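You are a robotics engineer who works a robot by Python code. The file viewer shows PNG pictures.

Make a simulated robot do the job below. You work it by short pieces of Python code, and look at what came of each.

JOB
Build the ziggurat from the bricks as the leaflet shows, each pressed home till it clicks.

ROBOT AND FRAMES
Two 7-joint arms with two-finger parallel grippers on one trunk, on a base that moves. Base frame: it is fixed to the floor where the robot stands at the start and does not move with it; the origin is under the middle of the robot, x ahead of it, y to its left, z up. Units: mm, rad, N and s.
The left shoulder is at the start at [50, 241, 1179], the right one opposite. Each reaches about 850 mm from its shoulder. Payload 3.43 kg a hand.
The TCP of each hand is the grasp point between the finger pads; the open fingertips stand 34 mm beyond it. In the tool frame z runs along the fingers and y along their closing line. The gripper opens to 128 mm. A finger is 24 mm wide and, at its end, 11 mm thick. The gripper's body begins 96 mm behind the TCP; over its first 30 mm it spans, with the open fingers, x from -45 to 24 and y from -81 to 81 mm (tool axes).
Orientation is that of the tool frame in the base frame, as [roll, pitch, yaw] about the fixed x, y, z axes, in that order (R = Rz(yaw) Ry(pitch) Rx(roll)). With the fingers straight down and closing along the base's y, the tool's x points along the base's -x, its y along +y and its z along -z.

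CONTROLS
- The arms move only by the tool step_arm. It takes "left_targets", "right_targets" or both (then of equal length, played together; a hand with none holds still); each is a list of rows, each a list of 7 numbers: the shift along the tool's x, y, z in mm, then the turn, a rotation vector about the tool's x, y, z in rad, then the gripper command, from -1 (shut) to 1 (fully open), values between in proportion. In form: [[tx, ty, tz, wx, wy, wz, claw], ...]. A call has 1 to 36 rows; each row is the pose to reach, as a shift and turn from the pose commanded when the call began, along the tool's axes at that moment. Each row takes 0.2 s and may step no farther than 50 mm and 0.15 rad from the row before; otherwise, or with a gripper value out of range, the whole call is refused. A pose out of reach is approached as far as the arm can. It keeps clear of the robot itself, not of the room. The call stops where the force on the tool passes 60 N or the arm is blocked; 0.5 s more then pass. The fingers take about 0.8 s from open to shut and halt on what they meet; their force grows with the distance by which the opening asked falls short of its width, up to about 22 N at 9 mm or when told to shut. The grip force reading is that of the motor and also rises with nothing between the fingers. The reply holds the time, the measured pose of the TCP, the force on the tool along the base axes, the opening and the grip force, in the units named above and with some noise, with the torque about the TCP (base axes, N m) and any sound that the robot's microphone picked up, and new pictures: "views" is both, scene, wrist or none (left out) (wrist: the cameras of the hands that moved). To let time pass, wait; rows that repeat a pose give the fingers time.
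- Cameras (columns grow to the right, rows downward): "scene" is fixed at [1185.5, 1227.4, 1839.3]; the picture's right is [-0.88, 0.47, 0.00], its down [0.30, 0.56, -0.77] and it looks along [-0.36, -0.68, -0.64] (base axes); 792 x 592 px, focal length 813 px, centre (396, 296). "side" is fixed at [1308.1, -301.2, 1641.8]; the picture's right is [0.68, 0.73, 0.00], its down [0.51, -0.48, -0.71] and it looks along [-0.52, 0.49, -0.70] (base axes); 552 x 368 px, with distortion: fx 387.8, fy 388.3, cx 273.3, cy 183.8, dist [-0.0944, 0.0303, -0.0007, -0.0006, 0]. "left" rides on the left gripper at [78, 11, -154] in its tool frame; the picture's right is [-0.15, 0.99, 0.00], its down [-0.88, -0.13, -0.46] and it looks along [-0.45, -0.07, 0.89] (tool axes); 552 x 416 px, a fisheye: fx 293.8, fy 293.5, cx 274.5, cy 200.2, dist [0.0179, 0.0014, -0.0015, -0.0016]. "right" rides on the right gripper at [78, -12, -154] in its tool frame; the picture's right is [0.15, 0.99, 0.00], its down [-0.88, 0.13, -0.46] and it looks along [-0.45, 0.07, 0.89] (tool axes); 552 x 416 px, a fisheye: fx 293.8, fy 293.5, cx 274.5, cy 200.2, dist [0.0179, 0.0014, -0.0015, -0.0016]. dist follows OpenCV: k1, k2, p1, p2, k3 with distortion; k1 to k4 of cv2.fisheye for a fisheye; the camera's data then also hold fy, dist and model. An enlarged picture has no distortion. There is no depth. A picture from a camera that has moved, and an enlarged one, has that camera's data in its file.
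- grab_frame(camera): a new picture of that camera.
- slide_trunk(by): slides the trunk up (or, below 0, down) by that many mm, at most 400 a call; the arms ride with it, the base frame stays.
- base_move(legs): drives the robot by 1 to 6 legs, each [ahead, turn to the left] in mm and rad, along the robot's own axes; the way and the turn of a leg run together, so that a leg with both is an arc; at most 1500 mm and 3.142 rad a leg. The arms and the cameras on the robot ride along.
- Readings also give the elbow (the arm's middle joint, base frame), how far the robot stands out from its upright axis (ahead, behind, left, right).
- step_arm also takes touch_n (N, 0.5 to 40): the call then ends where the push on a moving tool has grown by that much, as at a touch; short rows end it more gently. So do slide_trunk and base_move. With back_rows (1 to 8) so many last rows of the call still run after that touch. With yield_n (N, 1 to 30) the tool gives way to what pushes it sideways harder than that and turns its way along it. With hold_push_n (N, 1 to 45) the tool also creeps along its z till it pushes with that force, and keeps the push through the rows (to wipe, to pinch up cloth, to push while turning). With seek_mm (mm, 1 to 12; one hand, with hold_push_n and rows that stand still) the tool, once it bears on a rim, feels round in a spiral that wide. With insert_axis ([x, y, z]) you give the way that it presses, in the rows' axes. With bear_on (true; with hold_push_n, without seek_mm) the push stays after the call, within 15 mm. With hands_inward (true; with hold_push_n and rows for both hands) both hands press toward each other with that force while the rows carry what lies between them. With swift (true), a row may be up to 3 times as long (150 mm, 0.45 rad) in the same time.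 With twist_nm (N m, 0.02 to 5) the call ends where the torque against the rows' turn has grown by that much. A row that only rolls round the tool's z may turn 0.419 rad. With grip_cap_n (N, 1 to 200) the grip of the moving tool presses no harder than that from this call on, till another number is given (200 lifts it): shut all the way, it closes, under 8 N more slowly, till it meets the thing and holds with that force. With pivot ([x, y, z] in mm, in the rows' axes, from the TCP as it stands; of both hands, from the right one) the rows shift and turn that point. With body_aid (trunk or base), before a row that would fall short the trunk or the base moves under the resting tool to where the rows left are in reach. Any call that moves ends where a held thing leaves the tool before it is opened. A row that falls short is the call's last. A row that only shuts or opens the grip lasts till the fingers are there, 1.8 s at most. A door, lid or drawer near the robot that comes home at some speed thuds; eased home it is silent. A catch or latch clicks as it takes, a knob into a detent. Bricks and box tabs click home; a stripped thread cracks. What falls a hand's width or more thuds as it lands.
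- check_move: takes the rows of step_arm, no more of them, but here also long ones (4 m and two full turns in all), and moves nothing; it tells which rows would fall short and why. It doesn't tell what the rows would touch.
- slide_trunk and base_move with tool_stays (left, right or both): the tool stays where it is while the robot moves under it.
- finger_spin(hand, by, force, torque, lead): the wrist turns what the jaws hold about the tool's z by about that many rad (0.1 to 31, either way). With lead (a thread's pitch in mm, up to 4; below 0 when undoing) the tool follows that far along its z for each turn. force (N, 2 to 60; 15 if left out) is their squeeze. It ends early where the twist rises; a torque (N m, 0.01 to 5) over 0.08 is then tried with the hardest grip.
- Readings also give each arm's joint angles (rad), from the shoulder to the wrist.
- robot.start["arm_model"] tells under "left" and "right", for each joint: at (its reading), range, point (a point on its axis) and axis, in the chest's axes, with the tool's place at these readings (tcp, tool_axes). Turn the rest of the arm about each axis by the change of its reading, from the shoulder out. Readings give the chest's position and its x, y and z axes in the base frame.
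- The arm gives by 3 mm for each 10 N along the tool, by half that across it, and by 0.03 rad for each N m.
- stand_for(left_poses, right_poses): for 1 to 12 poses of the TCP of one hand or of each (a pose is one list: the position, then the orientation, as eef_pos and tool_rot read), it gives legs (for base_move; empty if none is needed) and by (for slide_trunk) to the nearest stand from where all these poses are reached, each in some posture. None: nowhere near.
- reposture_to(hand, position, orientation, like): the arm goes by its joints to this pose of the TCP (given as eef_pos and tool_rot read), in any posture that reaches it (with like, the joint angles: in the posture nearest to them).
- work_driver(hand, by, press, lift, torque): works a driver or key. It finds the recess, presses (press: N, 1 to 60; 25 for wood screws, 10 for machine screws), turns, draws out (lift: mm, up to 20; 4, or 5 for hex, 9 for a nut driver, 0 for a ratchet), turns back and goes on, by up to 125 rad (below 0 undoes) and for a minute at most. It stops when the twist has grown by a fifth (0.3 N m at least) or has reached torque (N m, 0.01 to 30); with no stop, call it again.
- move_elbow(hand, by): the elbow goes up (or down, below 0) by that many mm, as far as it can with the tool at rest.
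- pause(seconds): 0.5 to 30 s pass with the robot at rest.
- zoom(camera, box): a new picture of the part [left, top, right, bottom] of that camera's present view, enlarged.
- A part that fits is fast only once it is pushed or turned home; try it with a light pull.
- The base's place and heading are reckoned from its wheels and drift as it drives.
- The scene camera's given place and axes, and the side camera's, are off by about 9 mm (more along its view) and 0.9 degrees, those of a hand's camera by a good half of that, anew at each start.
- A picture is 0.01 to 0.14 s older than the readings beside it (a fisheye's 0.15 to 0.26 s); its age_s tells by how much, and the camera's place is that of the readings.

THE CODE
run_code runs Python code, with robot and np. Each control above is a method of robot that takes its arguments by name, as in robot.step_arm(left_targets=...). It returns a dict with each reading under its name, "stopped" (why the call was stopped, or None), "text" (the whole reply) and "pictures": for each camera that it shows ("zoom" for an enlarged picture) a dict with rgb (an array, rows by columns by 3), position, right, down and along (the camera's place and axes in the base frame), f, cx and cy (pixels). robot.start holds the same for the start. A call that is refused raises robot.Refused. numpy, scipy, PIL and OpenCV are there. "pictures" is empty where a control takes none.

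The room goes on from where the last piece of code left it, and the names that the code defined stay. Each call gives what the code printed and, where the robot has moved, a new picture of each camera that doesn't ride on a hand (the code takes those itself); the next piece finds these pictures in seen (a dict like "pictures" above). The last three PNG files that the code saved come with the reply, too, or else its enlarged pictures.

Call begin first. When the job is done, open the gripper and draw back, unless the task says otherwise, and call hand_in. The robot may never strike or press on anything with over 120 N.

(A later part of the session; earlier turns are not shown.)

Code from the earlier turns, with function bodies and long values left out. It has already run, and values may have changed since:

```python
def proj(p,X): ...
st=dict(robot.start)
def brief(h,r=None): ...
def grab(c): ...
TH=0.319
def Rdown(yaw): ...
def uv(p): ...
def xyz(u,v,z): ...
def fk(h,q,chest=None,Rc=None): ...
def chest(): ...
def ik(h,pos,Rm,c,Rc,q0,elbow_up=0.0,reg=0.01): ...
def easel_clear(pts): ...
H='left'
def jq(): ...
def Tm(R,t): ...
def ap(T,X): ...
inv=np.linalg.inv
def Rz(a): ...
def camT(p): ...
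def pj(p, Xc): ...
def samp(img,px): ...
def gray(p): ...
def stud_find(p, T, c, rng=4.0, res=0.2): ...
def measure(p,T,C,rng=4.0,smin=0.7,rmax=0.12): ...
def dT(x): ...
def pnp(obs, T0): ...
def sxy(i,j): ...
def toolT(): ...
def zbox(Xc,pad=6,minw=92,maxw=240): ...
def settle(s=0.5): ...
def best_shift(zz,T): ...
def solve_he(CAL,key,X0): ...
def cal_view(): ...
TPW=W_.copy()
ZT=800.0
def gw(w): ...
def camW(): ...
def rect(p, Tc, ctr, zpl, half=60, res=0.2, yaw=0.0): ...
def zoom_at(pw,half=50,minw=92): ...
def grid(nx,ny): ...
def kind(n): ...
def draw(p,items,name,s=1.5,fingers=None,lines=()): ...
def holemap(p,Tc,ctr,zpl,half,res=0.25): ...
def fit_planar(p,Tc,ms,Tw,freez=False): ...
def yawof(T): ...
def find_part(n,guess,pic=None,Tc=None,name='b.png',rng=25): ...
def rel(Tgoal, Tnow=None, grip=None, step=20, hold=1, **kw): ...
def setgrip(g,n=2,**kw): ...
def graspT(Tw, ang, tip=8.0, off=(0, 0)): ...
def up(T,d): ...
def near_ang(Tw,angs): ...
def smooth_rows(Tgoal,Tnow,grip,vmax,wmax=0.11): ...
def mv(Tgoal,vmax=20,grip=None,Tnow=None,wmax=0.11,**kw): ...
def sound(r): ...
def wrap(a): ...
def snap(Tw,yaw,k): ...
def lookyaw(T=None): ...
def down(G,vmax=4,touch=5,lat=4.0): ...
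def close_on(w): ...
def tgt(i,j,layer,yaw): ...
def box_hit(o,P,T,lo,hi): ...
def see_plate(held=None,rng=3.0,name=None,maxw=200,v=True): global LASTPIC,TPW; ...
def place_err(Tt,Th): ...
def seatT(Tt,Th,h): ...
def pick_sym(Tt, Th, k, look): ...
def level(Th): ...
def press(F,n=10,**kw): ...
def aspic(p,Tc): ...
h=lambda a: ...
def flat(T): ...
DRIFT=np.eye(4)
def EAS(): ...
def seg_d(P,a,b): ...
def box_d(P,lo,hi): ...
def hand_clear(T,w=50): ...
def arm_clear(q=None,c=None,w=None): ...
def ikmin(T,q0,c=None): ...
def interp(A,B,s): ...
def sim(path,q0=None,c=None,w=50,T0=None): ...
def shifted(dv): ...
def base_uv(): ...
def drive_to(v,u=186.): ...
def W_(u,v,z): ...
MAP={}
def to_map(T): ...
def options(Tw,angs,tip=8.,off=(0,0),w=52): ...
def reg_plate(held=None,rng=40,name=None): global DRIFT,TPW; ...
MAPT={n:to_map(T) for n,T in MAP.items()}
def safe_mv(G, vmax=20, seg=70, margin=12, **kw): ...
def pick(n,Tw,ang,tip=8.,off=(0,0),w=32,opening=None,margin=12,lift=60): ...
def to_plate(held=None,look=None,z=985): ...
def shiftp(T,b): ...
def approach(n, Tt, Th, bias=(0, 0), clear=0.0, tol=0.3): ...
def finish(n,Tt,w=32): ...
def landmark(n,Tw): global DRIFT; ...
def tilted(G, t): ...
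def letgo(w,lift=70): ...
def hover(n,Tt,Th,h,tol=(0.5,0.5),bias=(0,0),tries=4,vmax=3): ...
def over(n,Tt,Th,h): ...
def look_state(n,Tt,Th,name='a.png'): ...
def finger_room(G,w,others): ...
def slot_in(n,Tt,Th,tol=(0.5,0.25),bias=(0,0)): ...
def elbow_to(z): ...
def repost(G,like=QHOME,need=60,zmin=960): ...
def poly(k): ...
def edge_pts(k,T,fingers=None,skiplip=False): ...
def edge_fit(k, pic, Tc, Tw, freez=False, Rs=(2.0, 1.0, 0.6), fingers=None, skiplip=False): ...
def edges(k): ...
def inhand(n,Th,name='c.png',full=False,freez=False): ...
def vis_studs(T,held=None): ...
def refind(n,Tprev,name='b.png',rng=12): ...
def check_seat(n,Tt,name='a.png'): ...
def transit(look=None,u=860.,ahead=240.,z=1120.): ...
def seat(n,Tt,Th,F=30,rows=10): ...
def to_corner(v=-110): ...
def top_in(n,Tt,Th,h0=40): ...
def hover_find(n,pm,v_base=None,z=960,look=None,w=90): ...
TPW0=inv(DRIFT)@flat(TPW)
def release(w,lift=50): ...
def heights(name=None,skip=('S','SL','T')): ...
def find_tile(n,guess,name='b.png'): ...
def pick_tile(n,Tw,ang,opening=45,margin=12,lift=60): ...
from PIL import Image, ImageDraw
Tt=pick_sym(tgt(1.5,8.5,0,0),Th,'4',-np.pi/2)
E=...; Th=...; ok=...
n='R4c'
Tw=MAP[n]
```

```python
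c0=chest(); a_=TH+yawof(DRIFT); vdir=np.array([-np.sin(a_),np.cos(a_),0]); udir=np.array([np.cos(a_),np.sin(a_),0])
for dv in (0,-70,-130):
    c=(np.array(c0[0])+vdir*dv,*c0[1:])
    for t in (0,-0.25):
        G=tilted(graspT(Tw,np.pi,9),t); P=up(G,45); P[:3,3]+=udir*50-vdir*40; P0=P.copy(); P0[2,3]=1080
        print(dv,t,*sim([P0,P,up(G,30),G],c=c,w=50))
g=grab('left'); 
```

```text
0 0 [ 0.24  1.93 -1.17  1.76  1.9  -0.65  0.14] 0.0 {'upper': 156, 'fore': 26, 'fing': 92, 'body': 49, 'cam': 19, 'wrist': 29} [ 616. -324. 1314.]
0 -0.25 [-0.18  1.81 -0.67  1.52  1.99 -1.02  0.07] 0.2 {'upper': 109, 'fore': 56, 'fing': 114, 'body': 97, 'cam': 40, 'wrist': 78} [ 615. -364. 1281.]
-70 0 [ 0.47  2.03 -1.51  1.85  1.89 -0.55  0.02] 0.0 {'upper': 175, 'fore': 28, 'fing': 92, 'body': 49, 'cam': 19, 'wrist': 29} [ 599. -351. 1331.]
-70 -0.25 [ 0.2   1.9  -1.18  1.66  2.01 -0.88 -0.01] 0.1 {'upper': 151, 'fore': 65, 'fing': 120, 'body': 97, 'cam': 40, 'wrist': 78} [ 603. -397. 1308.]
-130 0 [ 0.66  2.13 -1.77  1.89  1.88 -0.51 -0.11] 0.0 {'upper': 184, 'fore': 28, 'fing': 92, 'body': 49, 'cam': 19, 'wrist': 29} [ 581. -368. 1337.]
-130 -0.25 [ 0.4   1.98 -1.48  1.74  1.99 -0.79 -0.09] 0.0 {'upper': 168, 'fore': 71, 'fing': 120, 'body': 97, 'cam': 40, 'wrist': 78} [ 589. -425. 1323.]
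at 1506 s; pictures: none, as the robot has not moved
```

```python
drive_to(-290); settle(); jq(); setgrip(gw(52),4)
LEAN=-0.4
G=tilted(graspT(Tw,np.pi,11),LEAN); P=G@Tm(np.eye(3),[0,0,-110]); P0=P.copy(); P0[:3,3]+=vdir*-15+udir*15; P0[2,3]=1040
print(sim([P0,P,G],w=52))
safe_mv(P0,20,margin=30); settle(); jq(); print(arm_clear())
Tw2=snap(find_part(n,Tw[:3,3],name=None),yawof(Tw),'4'); print(Tw2[:3,3]-Tw[:3,3]); Tw=Tw2; landmark(n,Tw)
G=tilted(graspT(Tw,np.pi,11),LEAN); P=G@Tm(np.eye(3),[0,0,-90]); print(sim([P,G],w=52))
safe_mv(P,12,margin=30); settle(); jq(); print(arm_clear())
Tw=refind(n,Tw,name=None)
G=tilted(graspT(Tw,np.pi,11),LEAN)
r=mv(G@Tm(np.eye(3),[0,0,-35]),6,touch_n=5); assert not r['stopped']; settle(); Tw=refind(n,Tw,name=None)
G=tilted(graspT(Tw,np.pi,11),LEAN)
r=mv(G,3,touch_n=4); print(r['stopped']); settle(); Tw=refind(n,Tw); Th=inv(toolT())@Tw; print(Th[:3,3],arm_clear()); jq(); brief(H)
```

```text
base (array([ 195.59, -292.12]), np.float64(0.0007947904489142843)) None
q [0.428, 2.175, -0.721, 1.571, 2.128, -1.388, -0.408] elbow [ 573. -377. 1382.] chest [159.4, -243.7, 1223.1]
(array([ 0.15,  1.86, -1.15,  1.57,  2.03, -1.04, -0.05]), np.float64(0.0), {'upper': 150, 'fore': 84, 'fing': 127, 'body': 124, 'cam': 68, 'wrist': 116}, array([ 598., -436., 1295.]))
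q [0.218, 2.112, -0.827, 1.461, 2.159, -1.543, -0.147] elbow [ 571. -415. 1373.] chest [159.4, -243.8, 1223.6]
{'upper': 206, 'fore': 212, 'fing': 134, 'body': 175, 'cam': 166, 'wrist': 200}
R4c studs 4 / 4 pos [ 769.37 -282.14  800.  ] uv [ 642.08 -509.19] yaw -2.6397 rms 0.015 | free z 800.69 0.005
[-0.95 -0.52  0.  ]
drift by R4c [-1.07 -0.2 ]
(array([ 0.16,  1.86, -1.16,  1.57,  2.03, -1.04, -0.04]), np.float64(0.0), {'upper': 150, 'fore': 84, 'fing': 127, 'body': 124, 'cam': 68, 'wrist': 116}, array([ 598., -435., 1294.]))
q [0.195, 1.984, -1.011, 1.569, 2.087, -1.253, -0.072] elbow [ 589. -428. 1331.] chest [159.4, -243.8, 1222.7]
{'upper': 178, 'fore': 139, 'fing': 146, 'body': 139, 'cam': 78, 'wrist': 136}
R4c studs 4 / 4 pos [ 770.5  -281.93  800.  ] uv [ 643.21 -509.35] yaw -1.068 rms 0.01 | free z 799.76 0.006
R4c studs 4 / 4 pos [ 770.04 -283.04  800.  ] uv [ 642.43 -510.26] yaw -2.6386 rms 0.028 | free z 799.84 0.027
None
R4c studs 4 / 4 pos [ 770.14 -282.64  800.  ] uv [ 642.64 -509.9 ] yaw 2.0784 rms 0.068 | free z 800.0 0.068
[-4.75 -0.06 44.23] {'upper': 150, 'fore': 84, 'fing': 126, 'body': 123, 'cam': 68, 'wrist': 116}
q [0.157, 1.861, -1.154, 1.573, 2.032, -1.04, -0.049] elbow [ 599. -436. 1295.] chest [159.4, -243.8, 1222.7]
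left t 1525.2 pos [776.4, -293.8, 842.6] rot [-3.14, -0.399, 2.072] F [-0.1, -0.3, 0.0] w 52.5 gf 0.1 stopped: None
at 1525 s; pictures: scene, side, b.png
```

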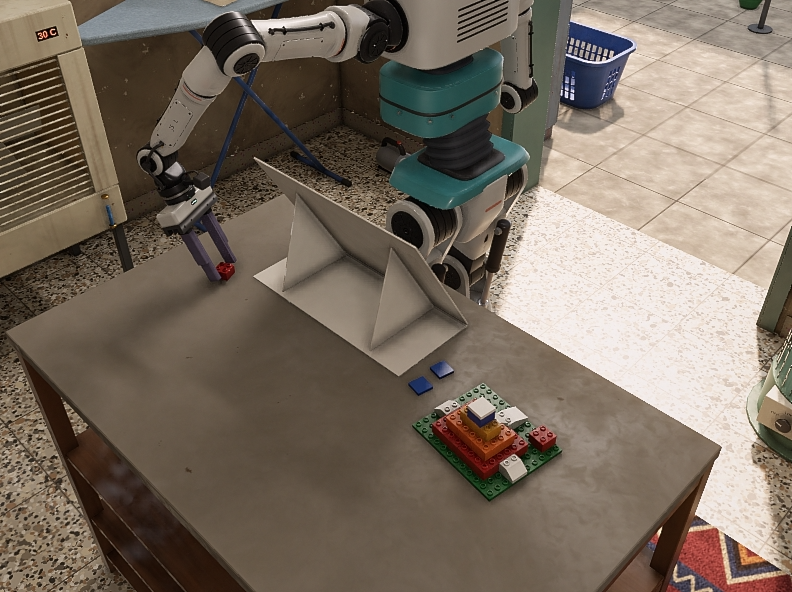

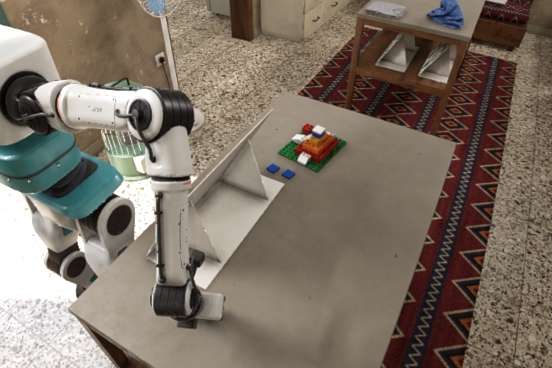

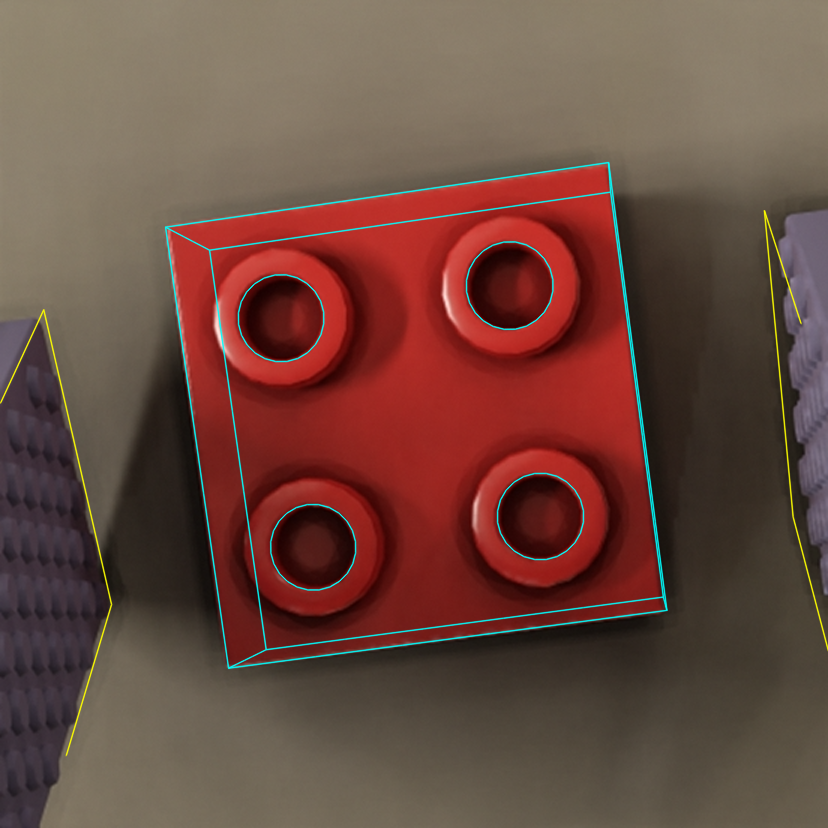

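```python
close_on(32); assert abs(st['left_gripper_width']-30.6)<1.5
safe_mv(up(toolT(),30),8); settle(); Th=inhand(n,Th,full=False,name=None)
Tset=Tm(Rz(yawof(Tw)),W_(875,-465,800)); G=Tset@inv(Th); print(sim([up(G,30),G],w=31))
safe_mv(up(G,30),12); settle(); jq(); print(arm_clear())
r=mv(up(G,8),5,touch_n=4); assert not r['stopped']; settle()
r=mv(up(G,-4),0.8,touch_n=3); r=settle(); print((toolT()@Th)[:3,3],r['left_mean force'])
assert abs((toolT()@Th)[2,3]-800.3)<1.5
Tw=toolT()@Th; Tw=Tm(Rz(yawof(Tw)),[*Tw[:2,3],ZT])
letgo(32,70)
G=graspT(Tw,np.pi,9); print(wrap(lookyaw(G)-lookyaw())); safe_mv(up(G,90),15); settle(); jq()
Tw=refind(n,Tw); options(Tw,[np.pi],9,w=50)
```

```text
left t 1527.4 pos [776.5, -293.8, 842.6] rot [-3.14, -0.399, 2.072] F [0.6, -0.3, 0.1] w 30.7 gf 21.6 stopped: None
inhand 4 studs pos [-4.7   0.6  44.28] yaw -0.0055 rms 0.072 | 6dof pos [-1.81  1.47 44.67] tilt [0.2734, -0.0364] rms 0.033
(array([ 0.2 ,  1.54, -0.8 ,  1.02,  1.8 , -1.44, -0.21]), np.float64(0.1), {'upper': 69, 'fore': 73, 'fing': 160, 'body': 147, 'cam': 91, 'wrist': 140}, array([ 601., -458., 1203.]))
q [0.218, 1.632, -0.829, 1.101, 1.848, -1.454, -0.185] elbow [ 605. -454. 1230.] chest [159.4, -243.8, 1222.7]
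{'upper': 94, 'fore': 95, 'fing': 219, 'body': 207, 'cam': 152, 'wrist': 204}
   >> stopped in row 21 (left hand): the force on the tool changed by as much as was asked; the commanded pose now lies on the row's line, as far along as the tool got
left t 1540.0 pos [861.2, -348.0, 842.1] rot [-3.141, -0.393, 2.072] F [-0.2, 0.0, 1.0] w 30.7 gf 21.7 stopped: stopped in row 21 (left hand): the force on the tool changed by as much as was asked; the commanded pose now lies on the row's line, as far along as the tool got
[ 855.74 -336.46  799.4 ] [-0.27, -0.22, 0.36]
0.00532824538537735
q [0.443, 2.098, -1.297, 1.578, 2.199, -0.876, -0.281] elbow [ 587. -382. 1352.] chest [159.4, -243.8, 1222.7]
R4c studs 4 / 4 pos [ 855.13 -336.6   800.  ] uv [ 706.43 -587.8 ] yaw 0.5038 rms 0.022 | free z 800.7 0.004
ang 3.14 look -1.39 [ 0.41  1.89 -1.39  1.48  2.16 -0.72 -0.27] 0.0 {'upper': 152, 'fore': 92, 'fing': 164, 'body': 135, 'cam': 98, 'wrist': 131} [ 601. -410. 1298.]
at 1549 s; pictures: scene, side, b.png
```

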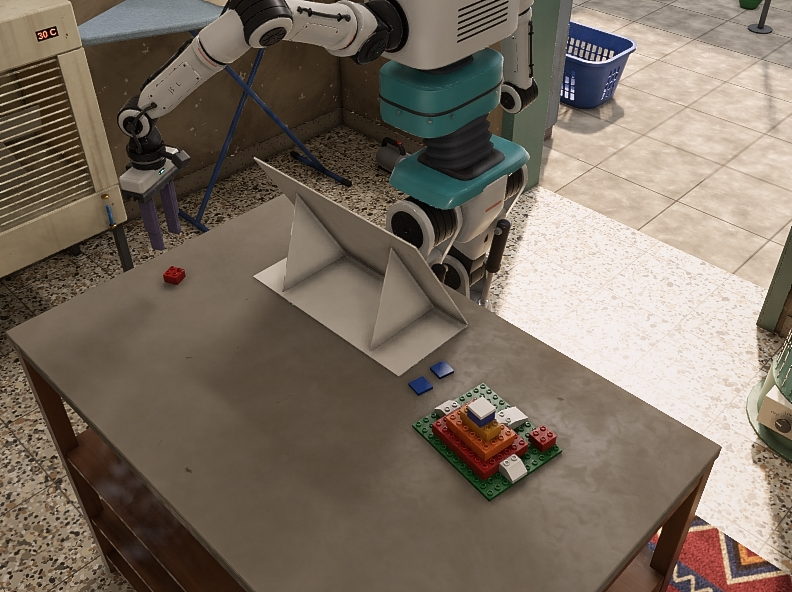

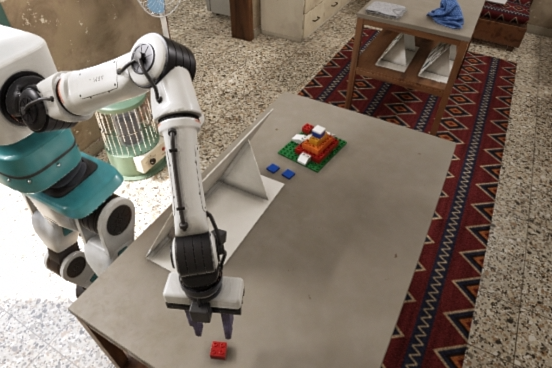

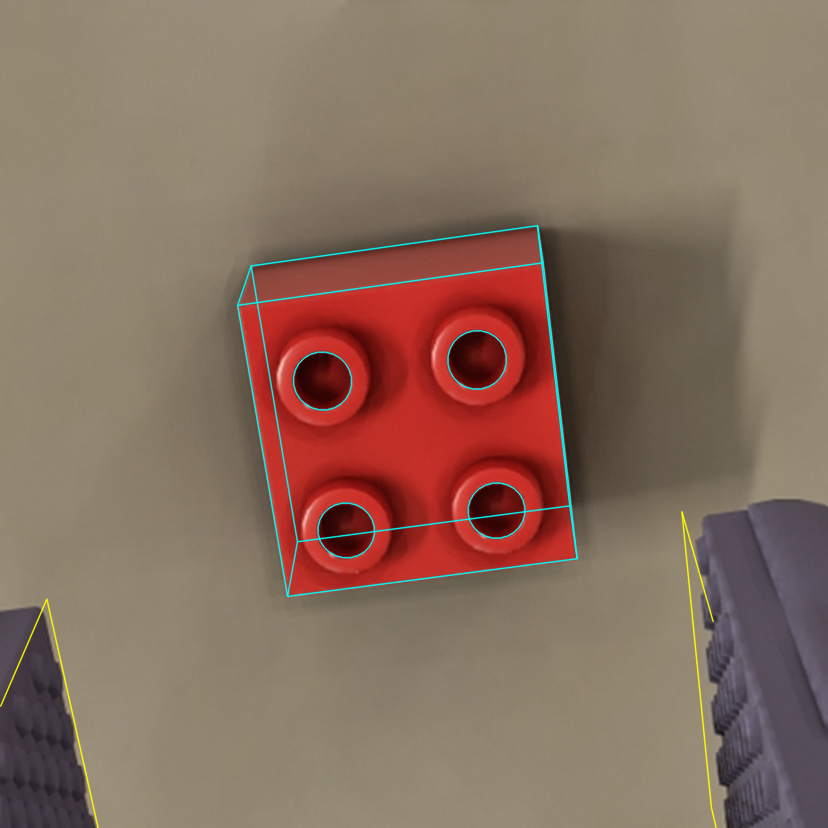

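```python
Th=pick(n,Tw,np.pi,tip=9); print(Th[:3,3])
transit(); settle(); print(arm_clear())
to_plate(('4',Th),z=1035); jq(); print(arm_clear())
Tt=pick_sym(tgt(9.5,8.5,0,0),Th,'4',-np.pi/2); G=seatT(Tt,Th,0); print(sim([Tm(G[:3,:3],[*G[:2,3],1035]),G],w=70))
```

```text
{'upper': 180, 'fore': 122, 'fing': 175, 'body': 136, 'cam': 99, 'wrist': 131}
R4c studs 4 / 4 pos [ 855.47 -337.01  800.  ] uv [ 706.61 -588.3 ] yaw -2.6371 rms 0.022 | free z 799.39 0.005
R4c studs 4 / 4 pos [ 856.39 -336.67  800.  ] uv [ 707.6  -588.26] yaw -1.0658 rms 0.032 | free z 800.64 0.018
R4c studs 4 / 4 pos [ 855.43 -337.06  800.  ] uv [ 706.57 -588.33] yaw -1.0661 rms 0.031 | free z 800.16 0.03
before closing [-0.06 -0.02 42.8 ] {'upper': 152, 'fore': 91, 'fing': 197, 'body': 145, 'cam': 101, 'wrist': 130}
q [0.415, 1.892, -1.395, 1.478, 2.147, -0.719, -0.257] elbow [ 603. -412. 1298.] chest [159.4, -243.8, 1222.7]
left t 1560.9 pos [855.5, -337.1, 842.8] rot [3.141, -0.001, 2.071] F [-0.9, 0.0, 0.0] w 30.6 gf 21.6 stopped: None
inhand 4 studs pos [ 0.03  0.58 42.43] yaw 0.0016 rms 0.054 | 6dof pos [-0.97  0.76 43.2 ] tilt [0.0286, -0.0104] rms 0.023
[ 0.03  0.58 42.43]
q [0.223, 2.115, -0.529, 1.325, 2.15, -1.471, -0.658] elbow [ 569. -417. 1378.] chest [159.3, -243.8, 1222.9]
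{'upper': 208, 'fore': 247, 'fing': 237, 'body': 246, 'cam': 255, 'wrist': 290}
base (array([193.96, 560.93]), np.float64(-0.012205209551085616)) None
register: shift [ 3.05 -9.22] score 38 next 21 holes 98
plate: 78/78 studs (0 out) rms 0.049 shift [ 0.33 -0.45 -0.32] dyaw -0.0229 tilt [0.0004, -0.0004]
base (array([187.99, 548.46]), np.float64(0.0141513101589954))
q [0.241, 2.108, -0.614, 1.74, 2.065, -1.197, -0.332] elbow [ 740.  417. 1371.] chest [57.6, 606.0, 1223.7]
{'upper': 458, 'fore': 218, 'fing': 171, 'body': 151, 'cam': 223, 'wrist': 171}
(array([ 0.1 ,  1.58, -0.56,  1.78,  1.48, -1.12, -1.51]), np.float64(0.0), {'upper': 378, 'fore': 98, 'fing': 95, 'body': 63, 'cam': 104, 'wrist': 91}, array([ 768.,  372., 1217.]))
at 1577 s; pictures: scene, side, b.png, c.png
```

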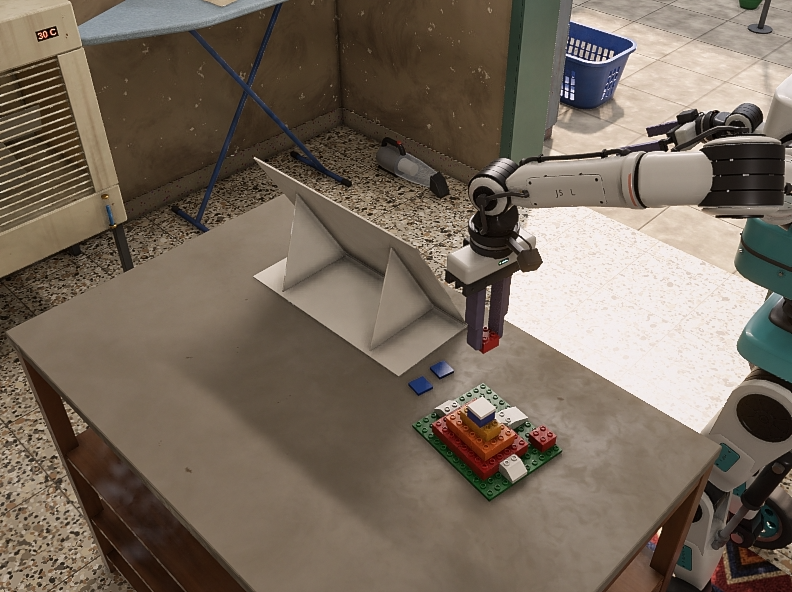

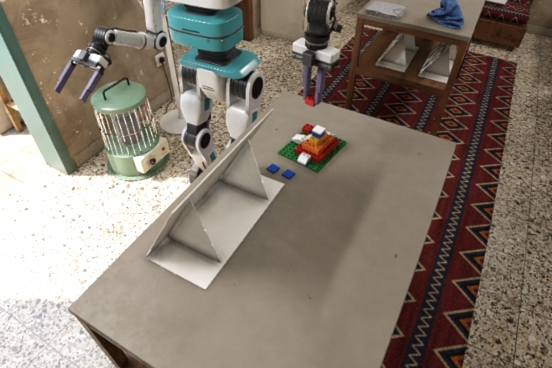

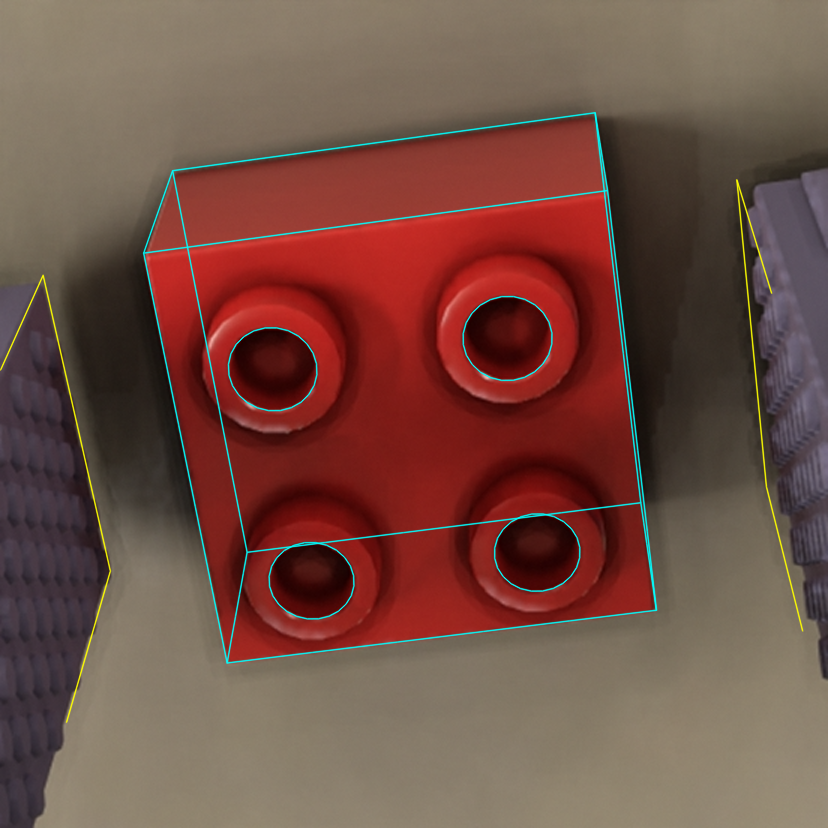

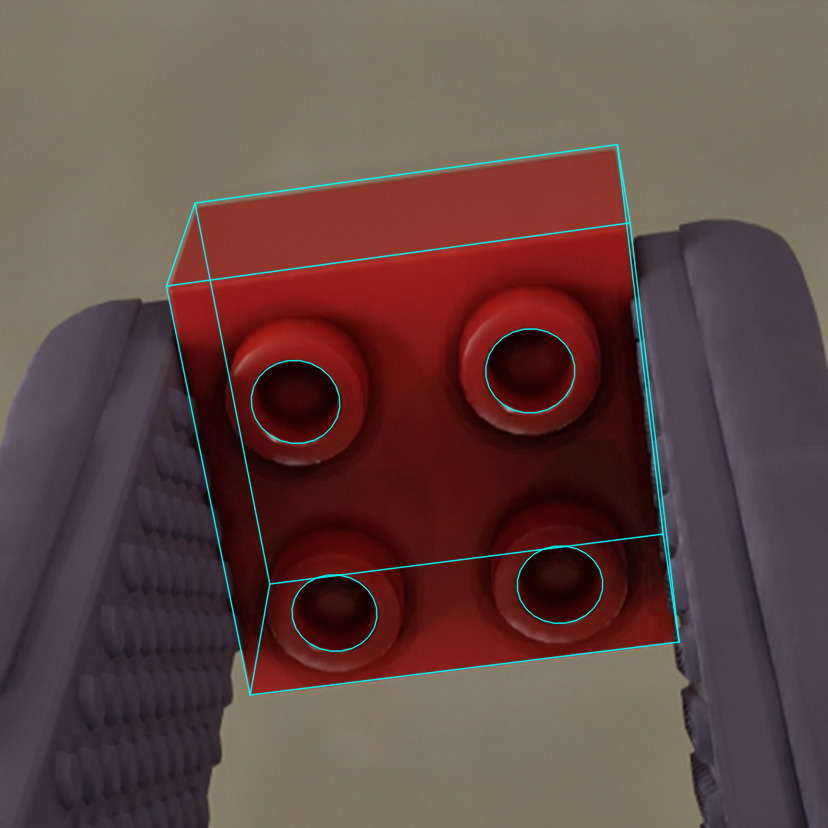

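```python
Th,E=slot_in(n,Tt,Th,tol=(0.6,0.6)); print(arm_clear())
```

```text
inhand 4 studs pos [ 0.01  0.63 42.4 ] yaw -0.0021 rms 0.059 | 6dof pos [-1.21  0.74 43.36] tilt [0.0344, -0.0082] rms 0.017
part vs seat: xyz [-0.25 -0.8  27.75] yaw -0.0039 tilt [-0.0032, 0.0015]
part vs seat: xyz [ 0.25 -0.11 22.13] yaw 0.0017 tilt [0.0012, -0.0018]
inhand 4 studs pos [-0.06  0.61 42.56] yaw -0.0018 rms 0.058 | 6dof pos [-1.22  0.73 43.48] tilt [0.033, -0.0086] rms 0.022
part vs seat: xyz [-0.    0.34  8.88] yaw 0.0015 tilt [0.0014, -0.0018]
F [0.09, -0.03, 0.1]
   >> stopped in row 10 (left hand): the force on the tool changed by as much as was asked; the commanded pose now lies on the row's line, as far along as the tool got
left t 1597.5 pos [598.3, 324.2, 852.0] rot [-3.139, 0.003, -0.066] F [0.6, -0.3, 0.3] w 30.6 gf 21.5 stopped: stopped in row 10 (left hand): the force on the tool changed by as much as was asked; the commanded pose now lies on the row's line, as far along as the tool got
inhand 4 studs pos [-0.03  0.61 42.51] yaw -0.0022 rms 0.057 | 6dof pos [-1.17  0.79 43.4 ] tilt [0.0323, -0.0111] rms 0.015
part vs seat: xyz [-0.06 -0.08  3.32] yaw 0.0029 tilt [0.001, -0.0015]
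F [0.67, -0.11, -0.15]
q [0.119, 1.583, -0.572, 1.784, 1.482, -1.127, -1.508] elbow [ 768.  374. 1221.] chest [57.3, 606.2, 1224.4]
{'upper': 379, 'fore': 98, 'fing': 121, 'body': 65, 'cam': 104, 'wrist': 90}
at 1598 s; pictures: scene, side, a.png, c.png
```

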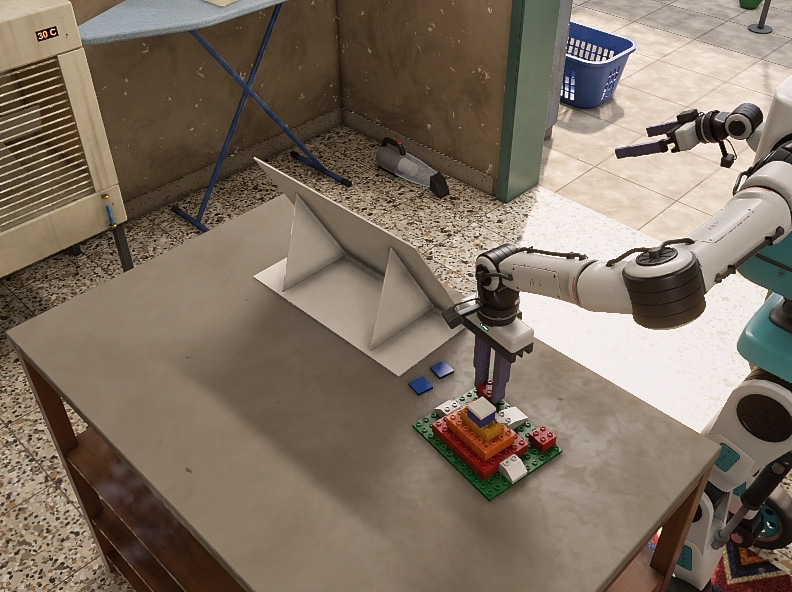

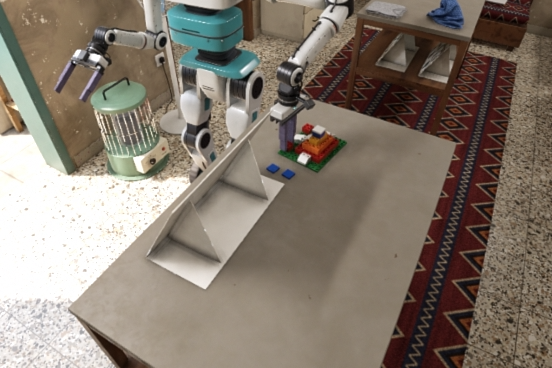

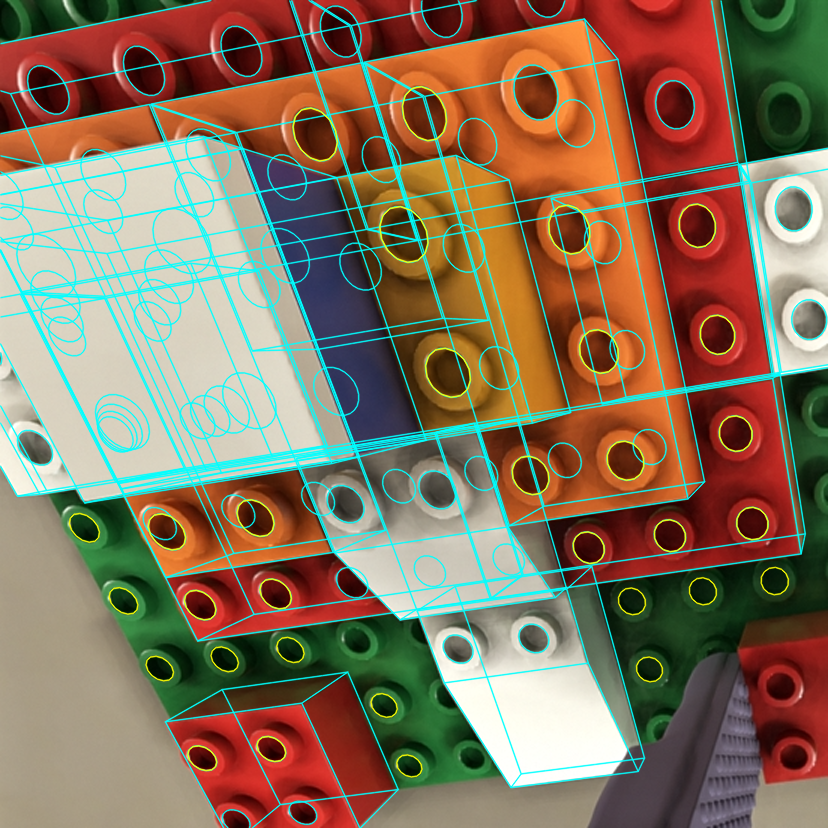

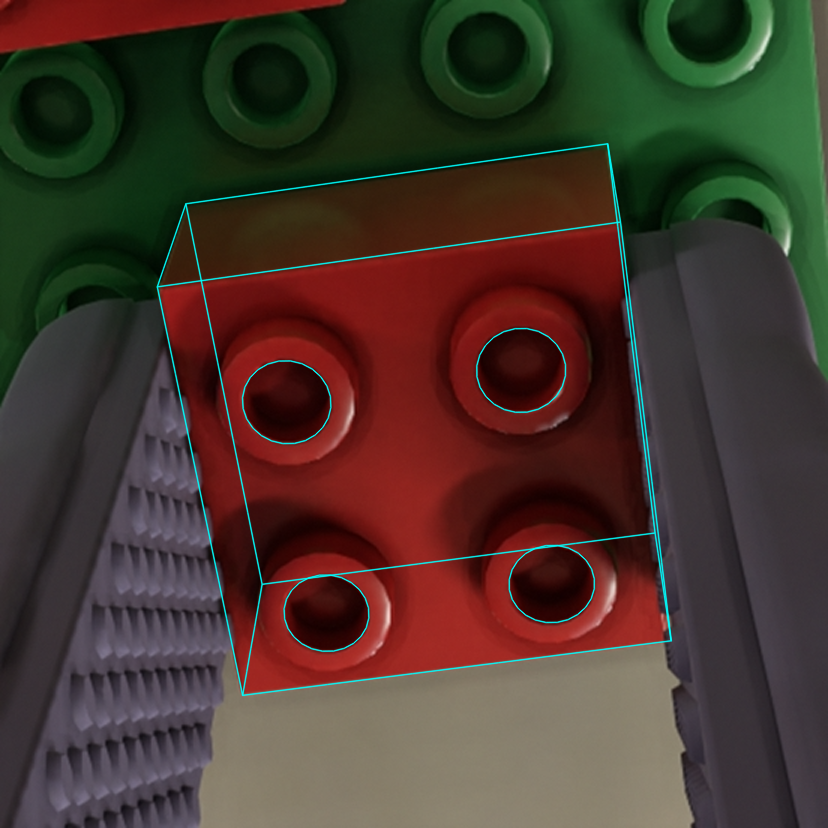

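```python
ok,Th,E=seat(n,Tt,Th,F=22); print(ok)
if not ok and E[2,3]>1.2:
    ok,Th,E=seat(n,Tt,Th,F=27); print(ok)
if ok and E[2,3]<1.0: finish(n,Tt); jq()
```

```text
>> heard: click
left t 1600.3 pos [598.4, 325.0, 849.0] rot [3.137, 0.004, -0.065] F [-2.5, 4.8, 20.6] w 30.6 gf 22.1 stopped: None
mean [-1.49, 4.21, 18.5] tq [0.17, 0.08, 0.03]
inhand 4 studs pos [-0.1   0.61 42.52] yaw -0.0029 rms 0.054 | 6dof pos [-1.2   0.64 43.42] tilt [0.0308, -0.0047] rms 0.022
part vs seat: xyz [-0.12 -0.17 -0.02] yaw 0.0038 tilt [0.0031, 0.0041]
True
unloaded 4 [-0.61, -0.27, 0.36]
left t 1608.3 pos [598.7, 322.8, 850.7] rot [3.137, 0.005, -0.065] F [-0.2, -0.2, 0.0] w 41.5 gf 0.0 stopped: None
plate: 53/61 studs (0 out) rms 0.049 shift [1.05 0.54 0.26] dyaw 0.0003 tilt [-0.0006, -0.0001]
seat R4c 4 studs: offset [ 0.05 -0.05  0.32] yaw -0.0007 rms 0.007 stud heights [0.2  0.18 0.13 0.06]
q [0.154, 1.705, -0.559, 1.843, 1.602, -1.143, -1.52] elbow [ 769.  380. 1260.] chest [58.6, 606.6, 1223.5]
at 1614 s; pictures: scene, side, c.png, a.png
```

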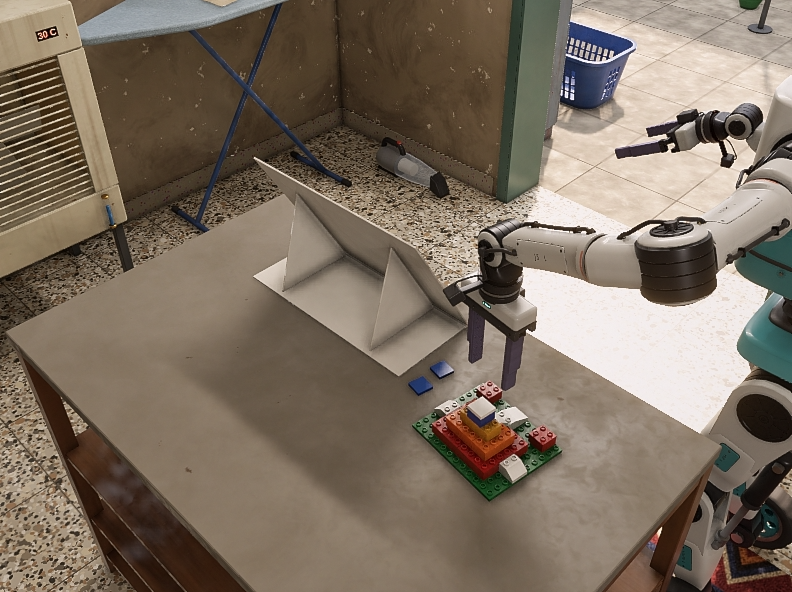

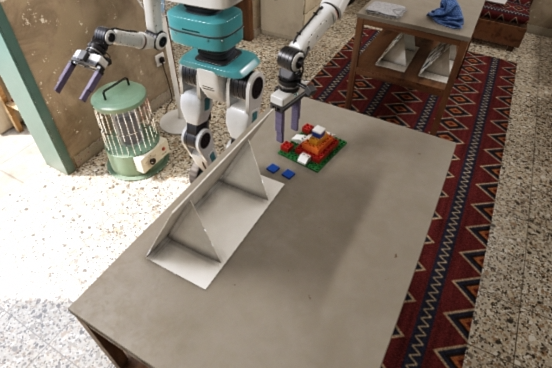

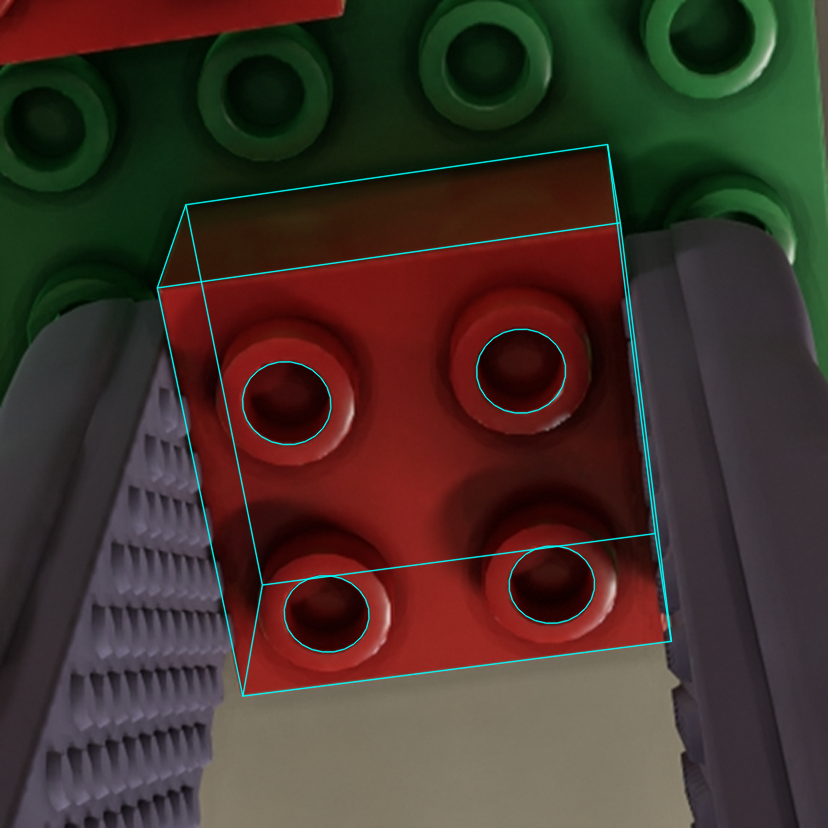

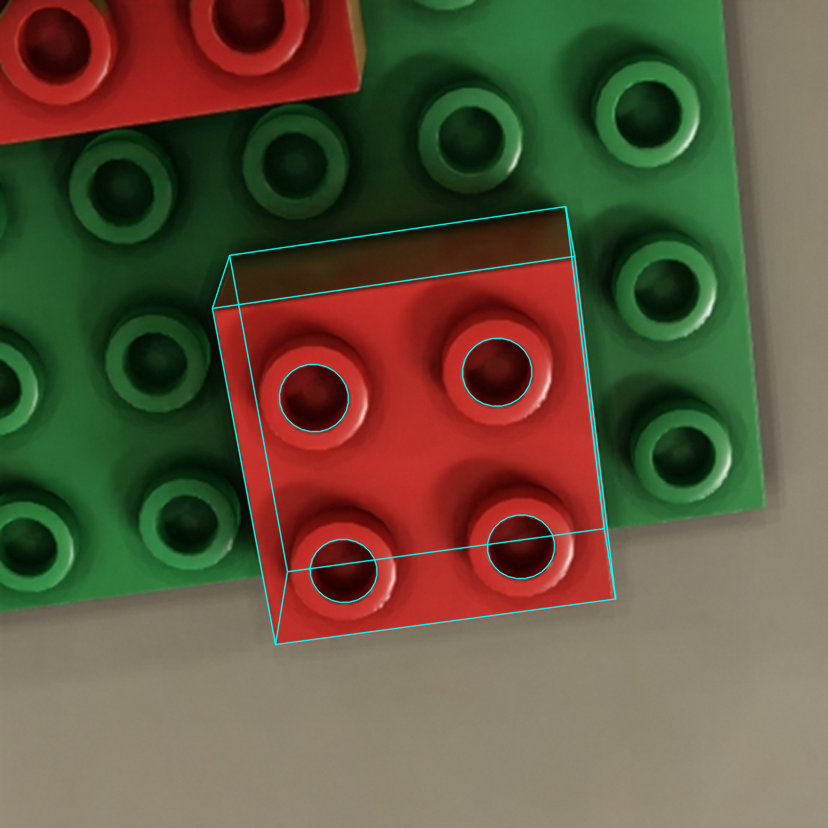

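```python
T=toolT(); safe_mv(Tm(T[:3,:3],[*T[:2,3],960]),20)
safe_mv(Tm(Rdown(TH-np.pi/2+yawof(DRIFT)),W_(735,235,975)),20); setgrip(gw(110),4); settle(); jq(); print(arm_clear())
see_plate(); DRIFT=flat(TPW)@inv(flat(TPW0))
g=grab('left'); im=Image.fromarray(np.asarray(g['rgb']).astype('uint8')).resize((1104,832)); d=ImageDraw.Draw(im)
for p in proj(g,EAS()[::3]): d.ellipse([2*p[0]-1,2*p[1]-1,2*p[0]+1,2*p[1]+1],fill=(255,0,255))
im.save('a.png')
TBa=find_tile('TBa',W_(700,117,800),name='b.png'); TBb=find_tile('TBb',W_(756,116,800),name='c.png')
for T in(TBa,TBb): print(uv(to_map(T)[:3,3]),wrap(yawof(to_map(T))-TH))
```

```text
q [0.18, 1.953, -0.569, 1.808, 1.878, -1.143, 0.017] elbow [ 757.  395. 1332.] chest [58.7, 605.7, 1222.6]
{'upper': 434, 'fore': 159, 'fing': 149, 'body': 116, 'cam': 184, 'wrist': 121}
plate: 60/60 studs (0 out) rms 0.051 shift [-0.38 -0.45  0.27] dyaw -0.0010 tilt [0.0017, -0.0011]
TBa blob 31.7 34.9 edges 81/81 pos [610.39 218.31 800.  ] yaw -0.1409 med 0.052
TBb blob 32.1 34.8 edges 75/75 pos [666.43 222.71 800.  ] yaw -0.1335 med 0.047
[701.65 116.27 800.  ] -0.22990758581120296
[757.85 115.68 800.  ] -0.22247043355176999
at 1624 s; pictures: scene, side, a.png, b.png, c.png
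```

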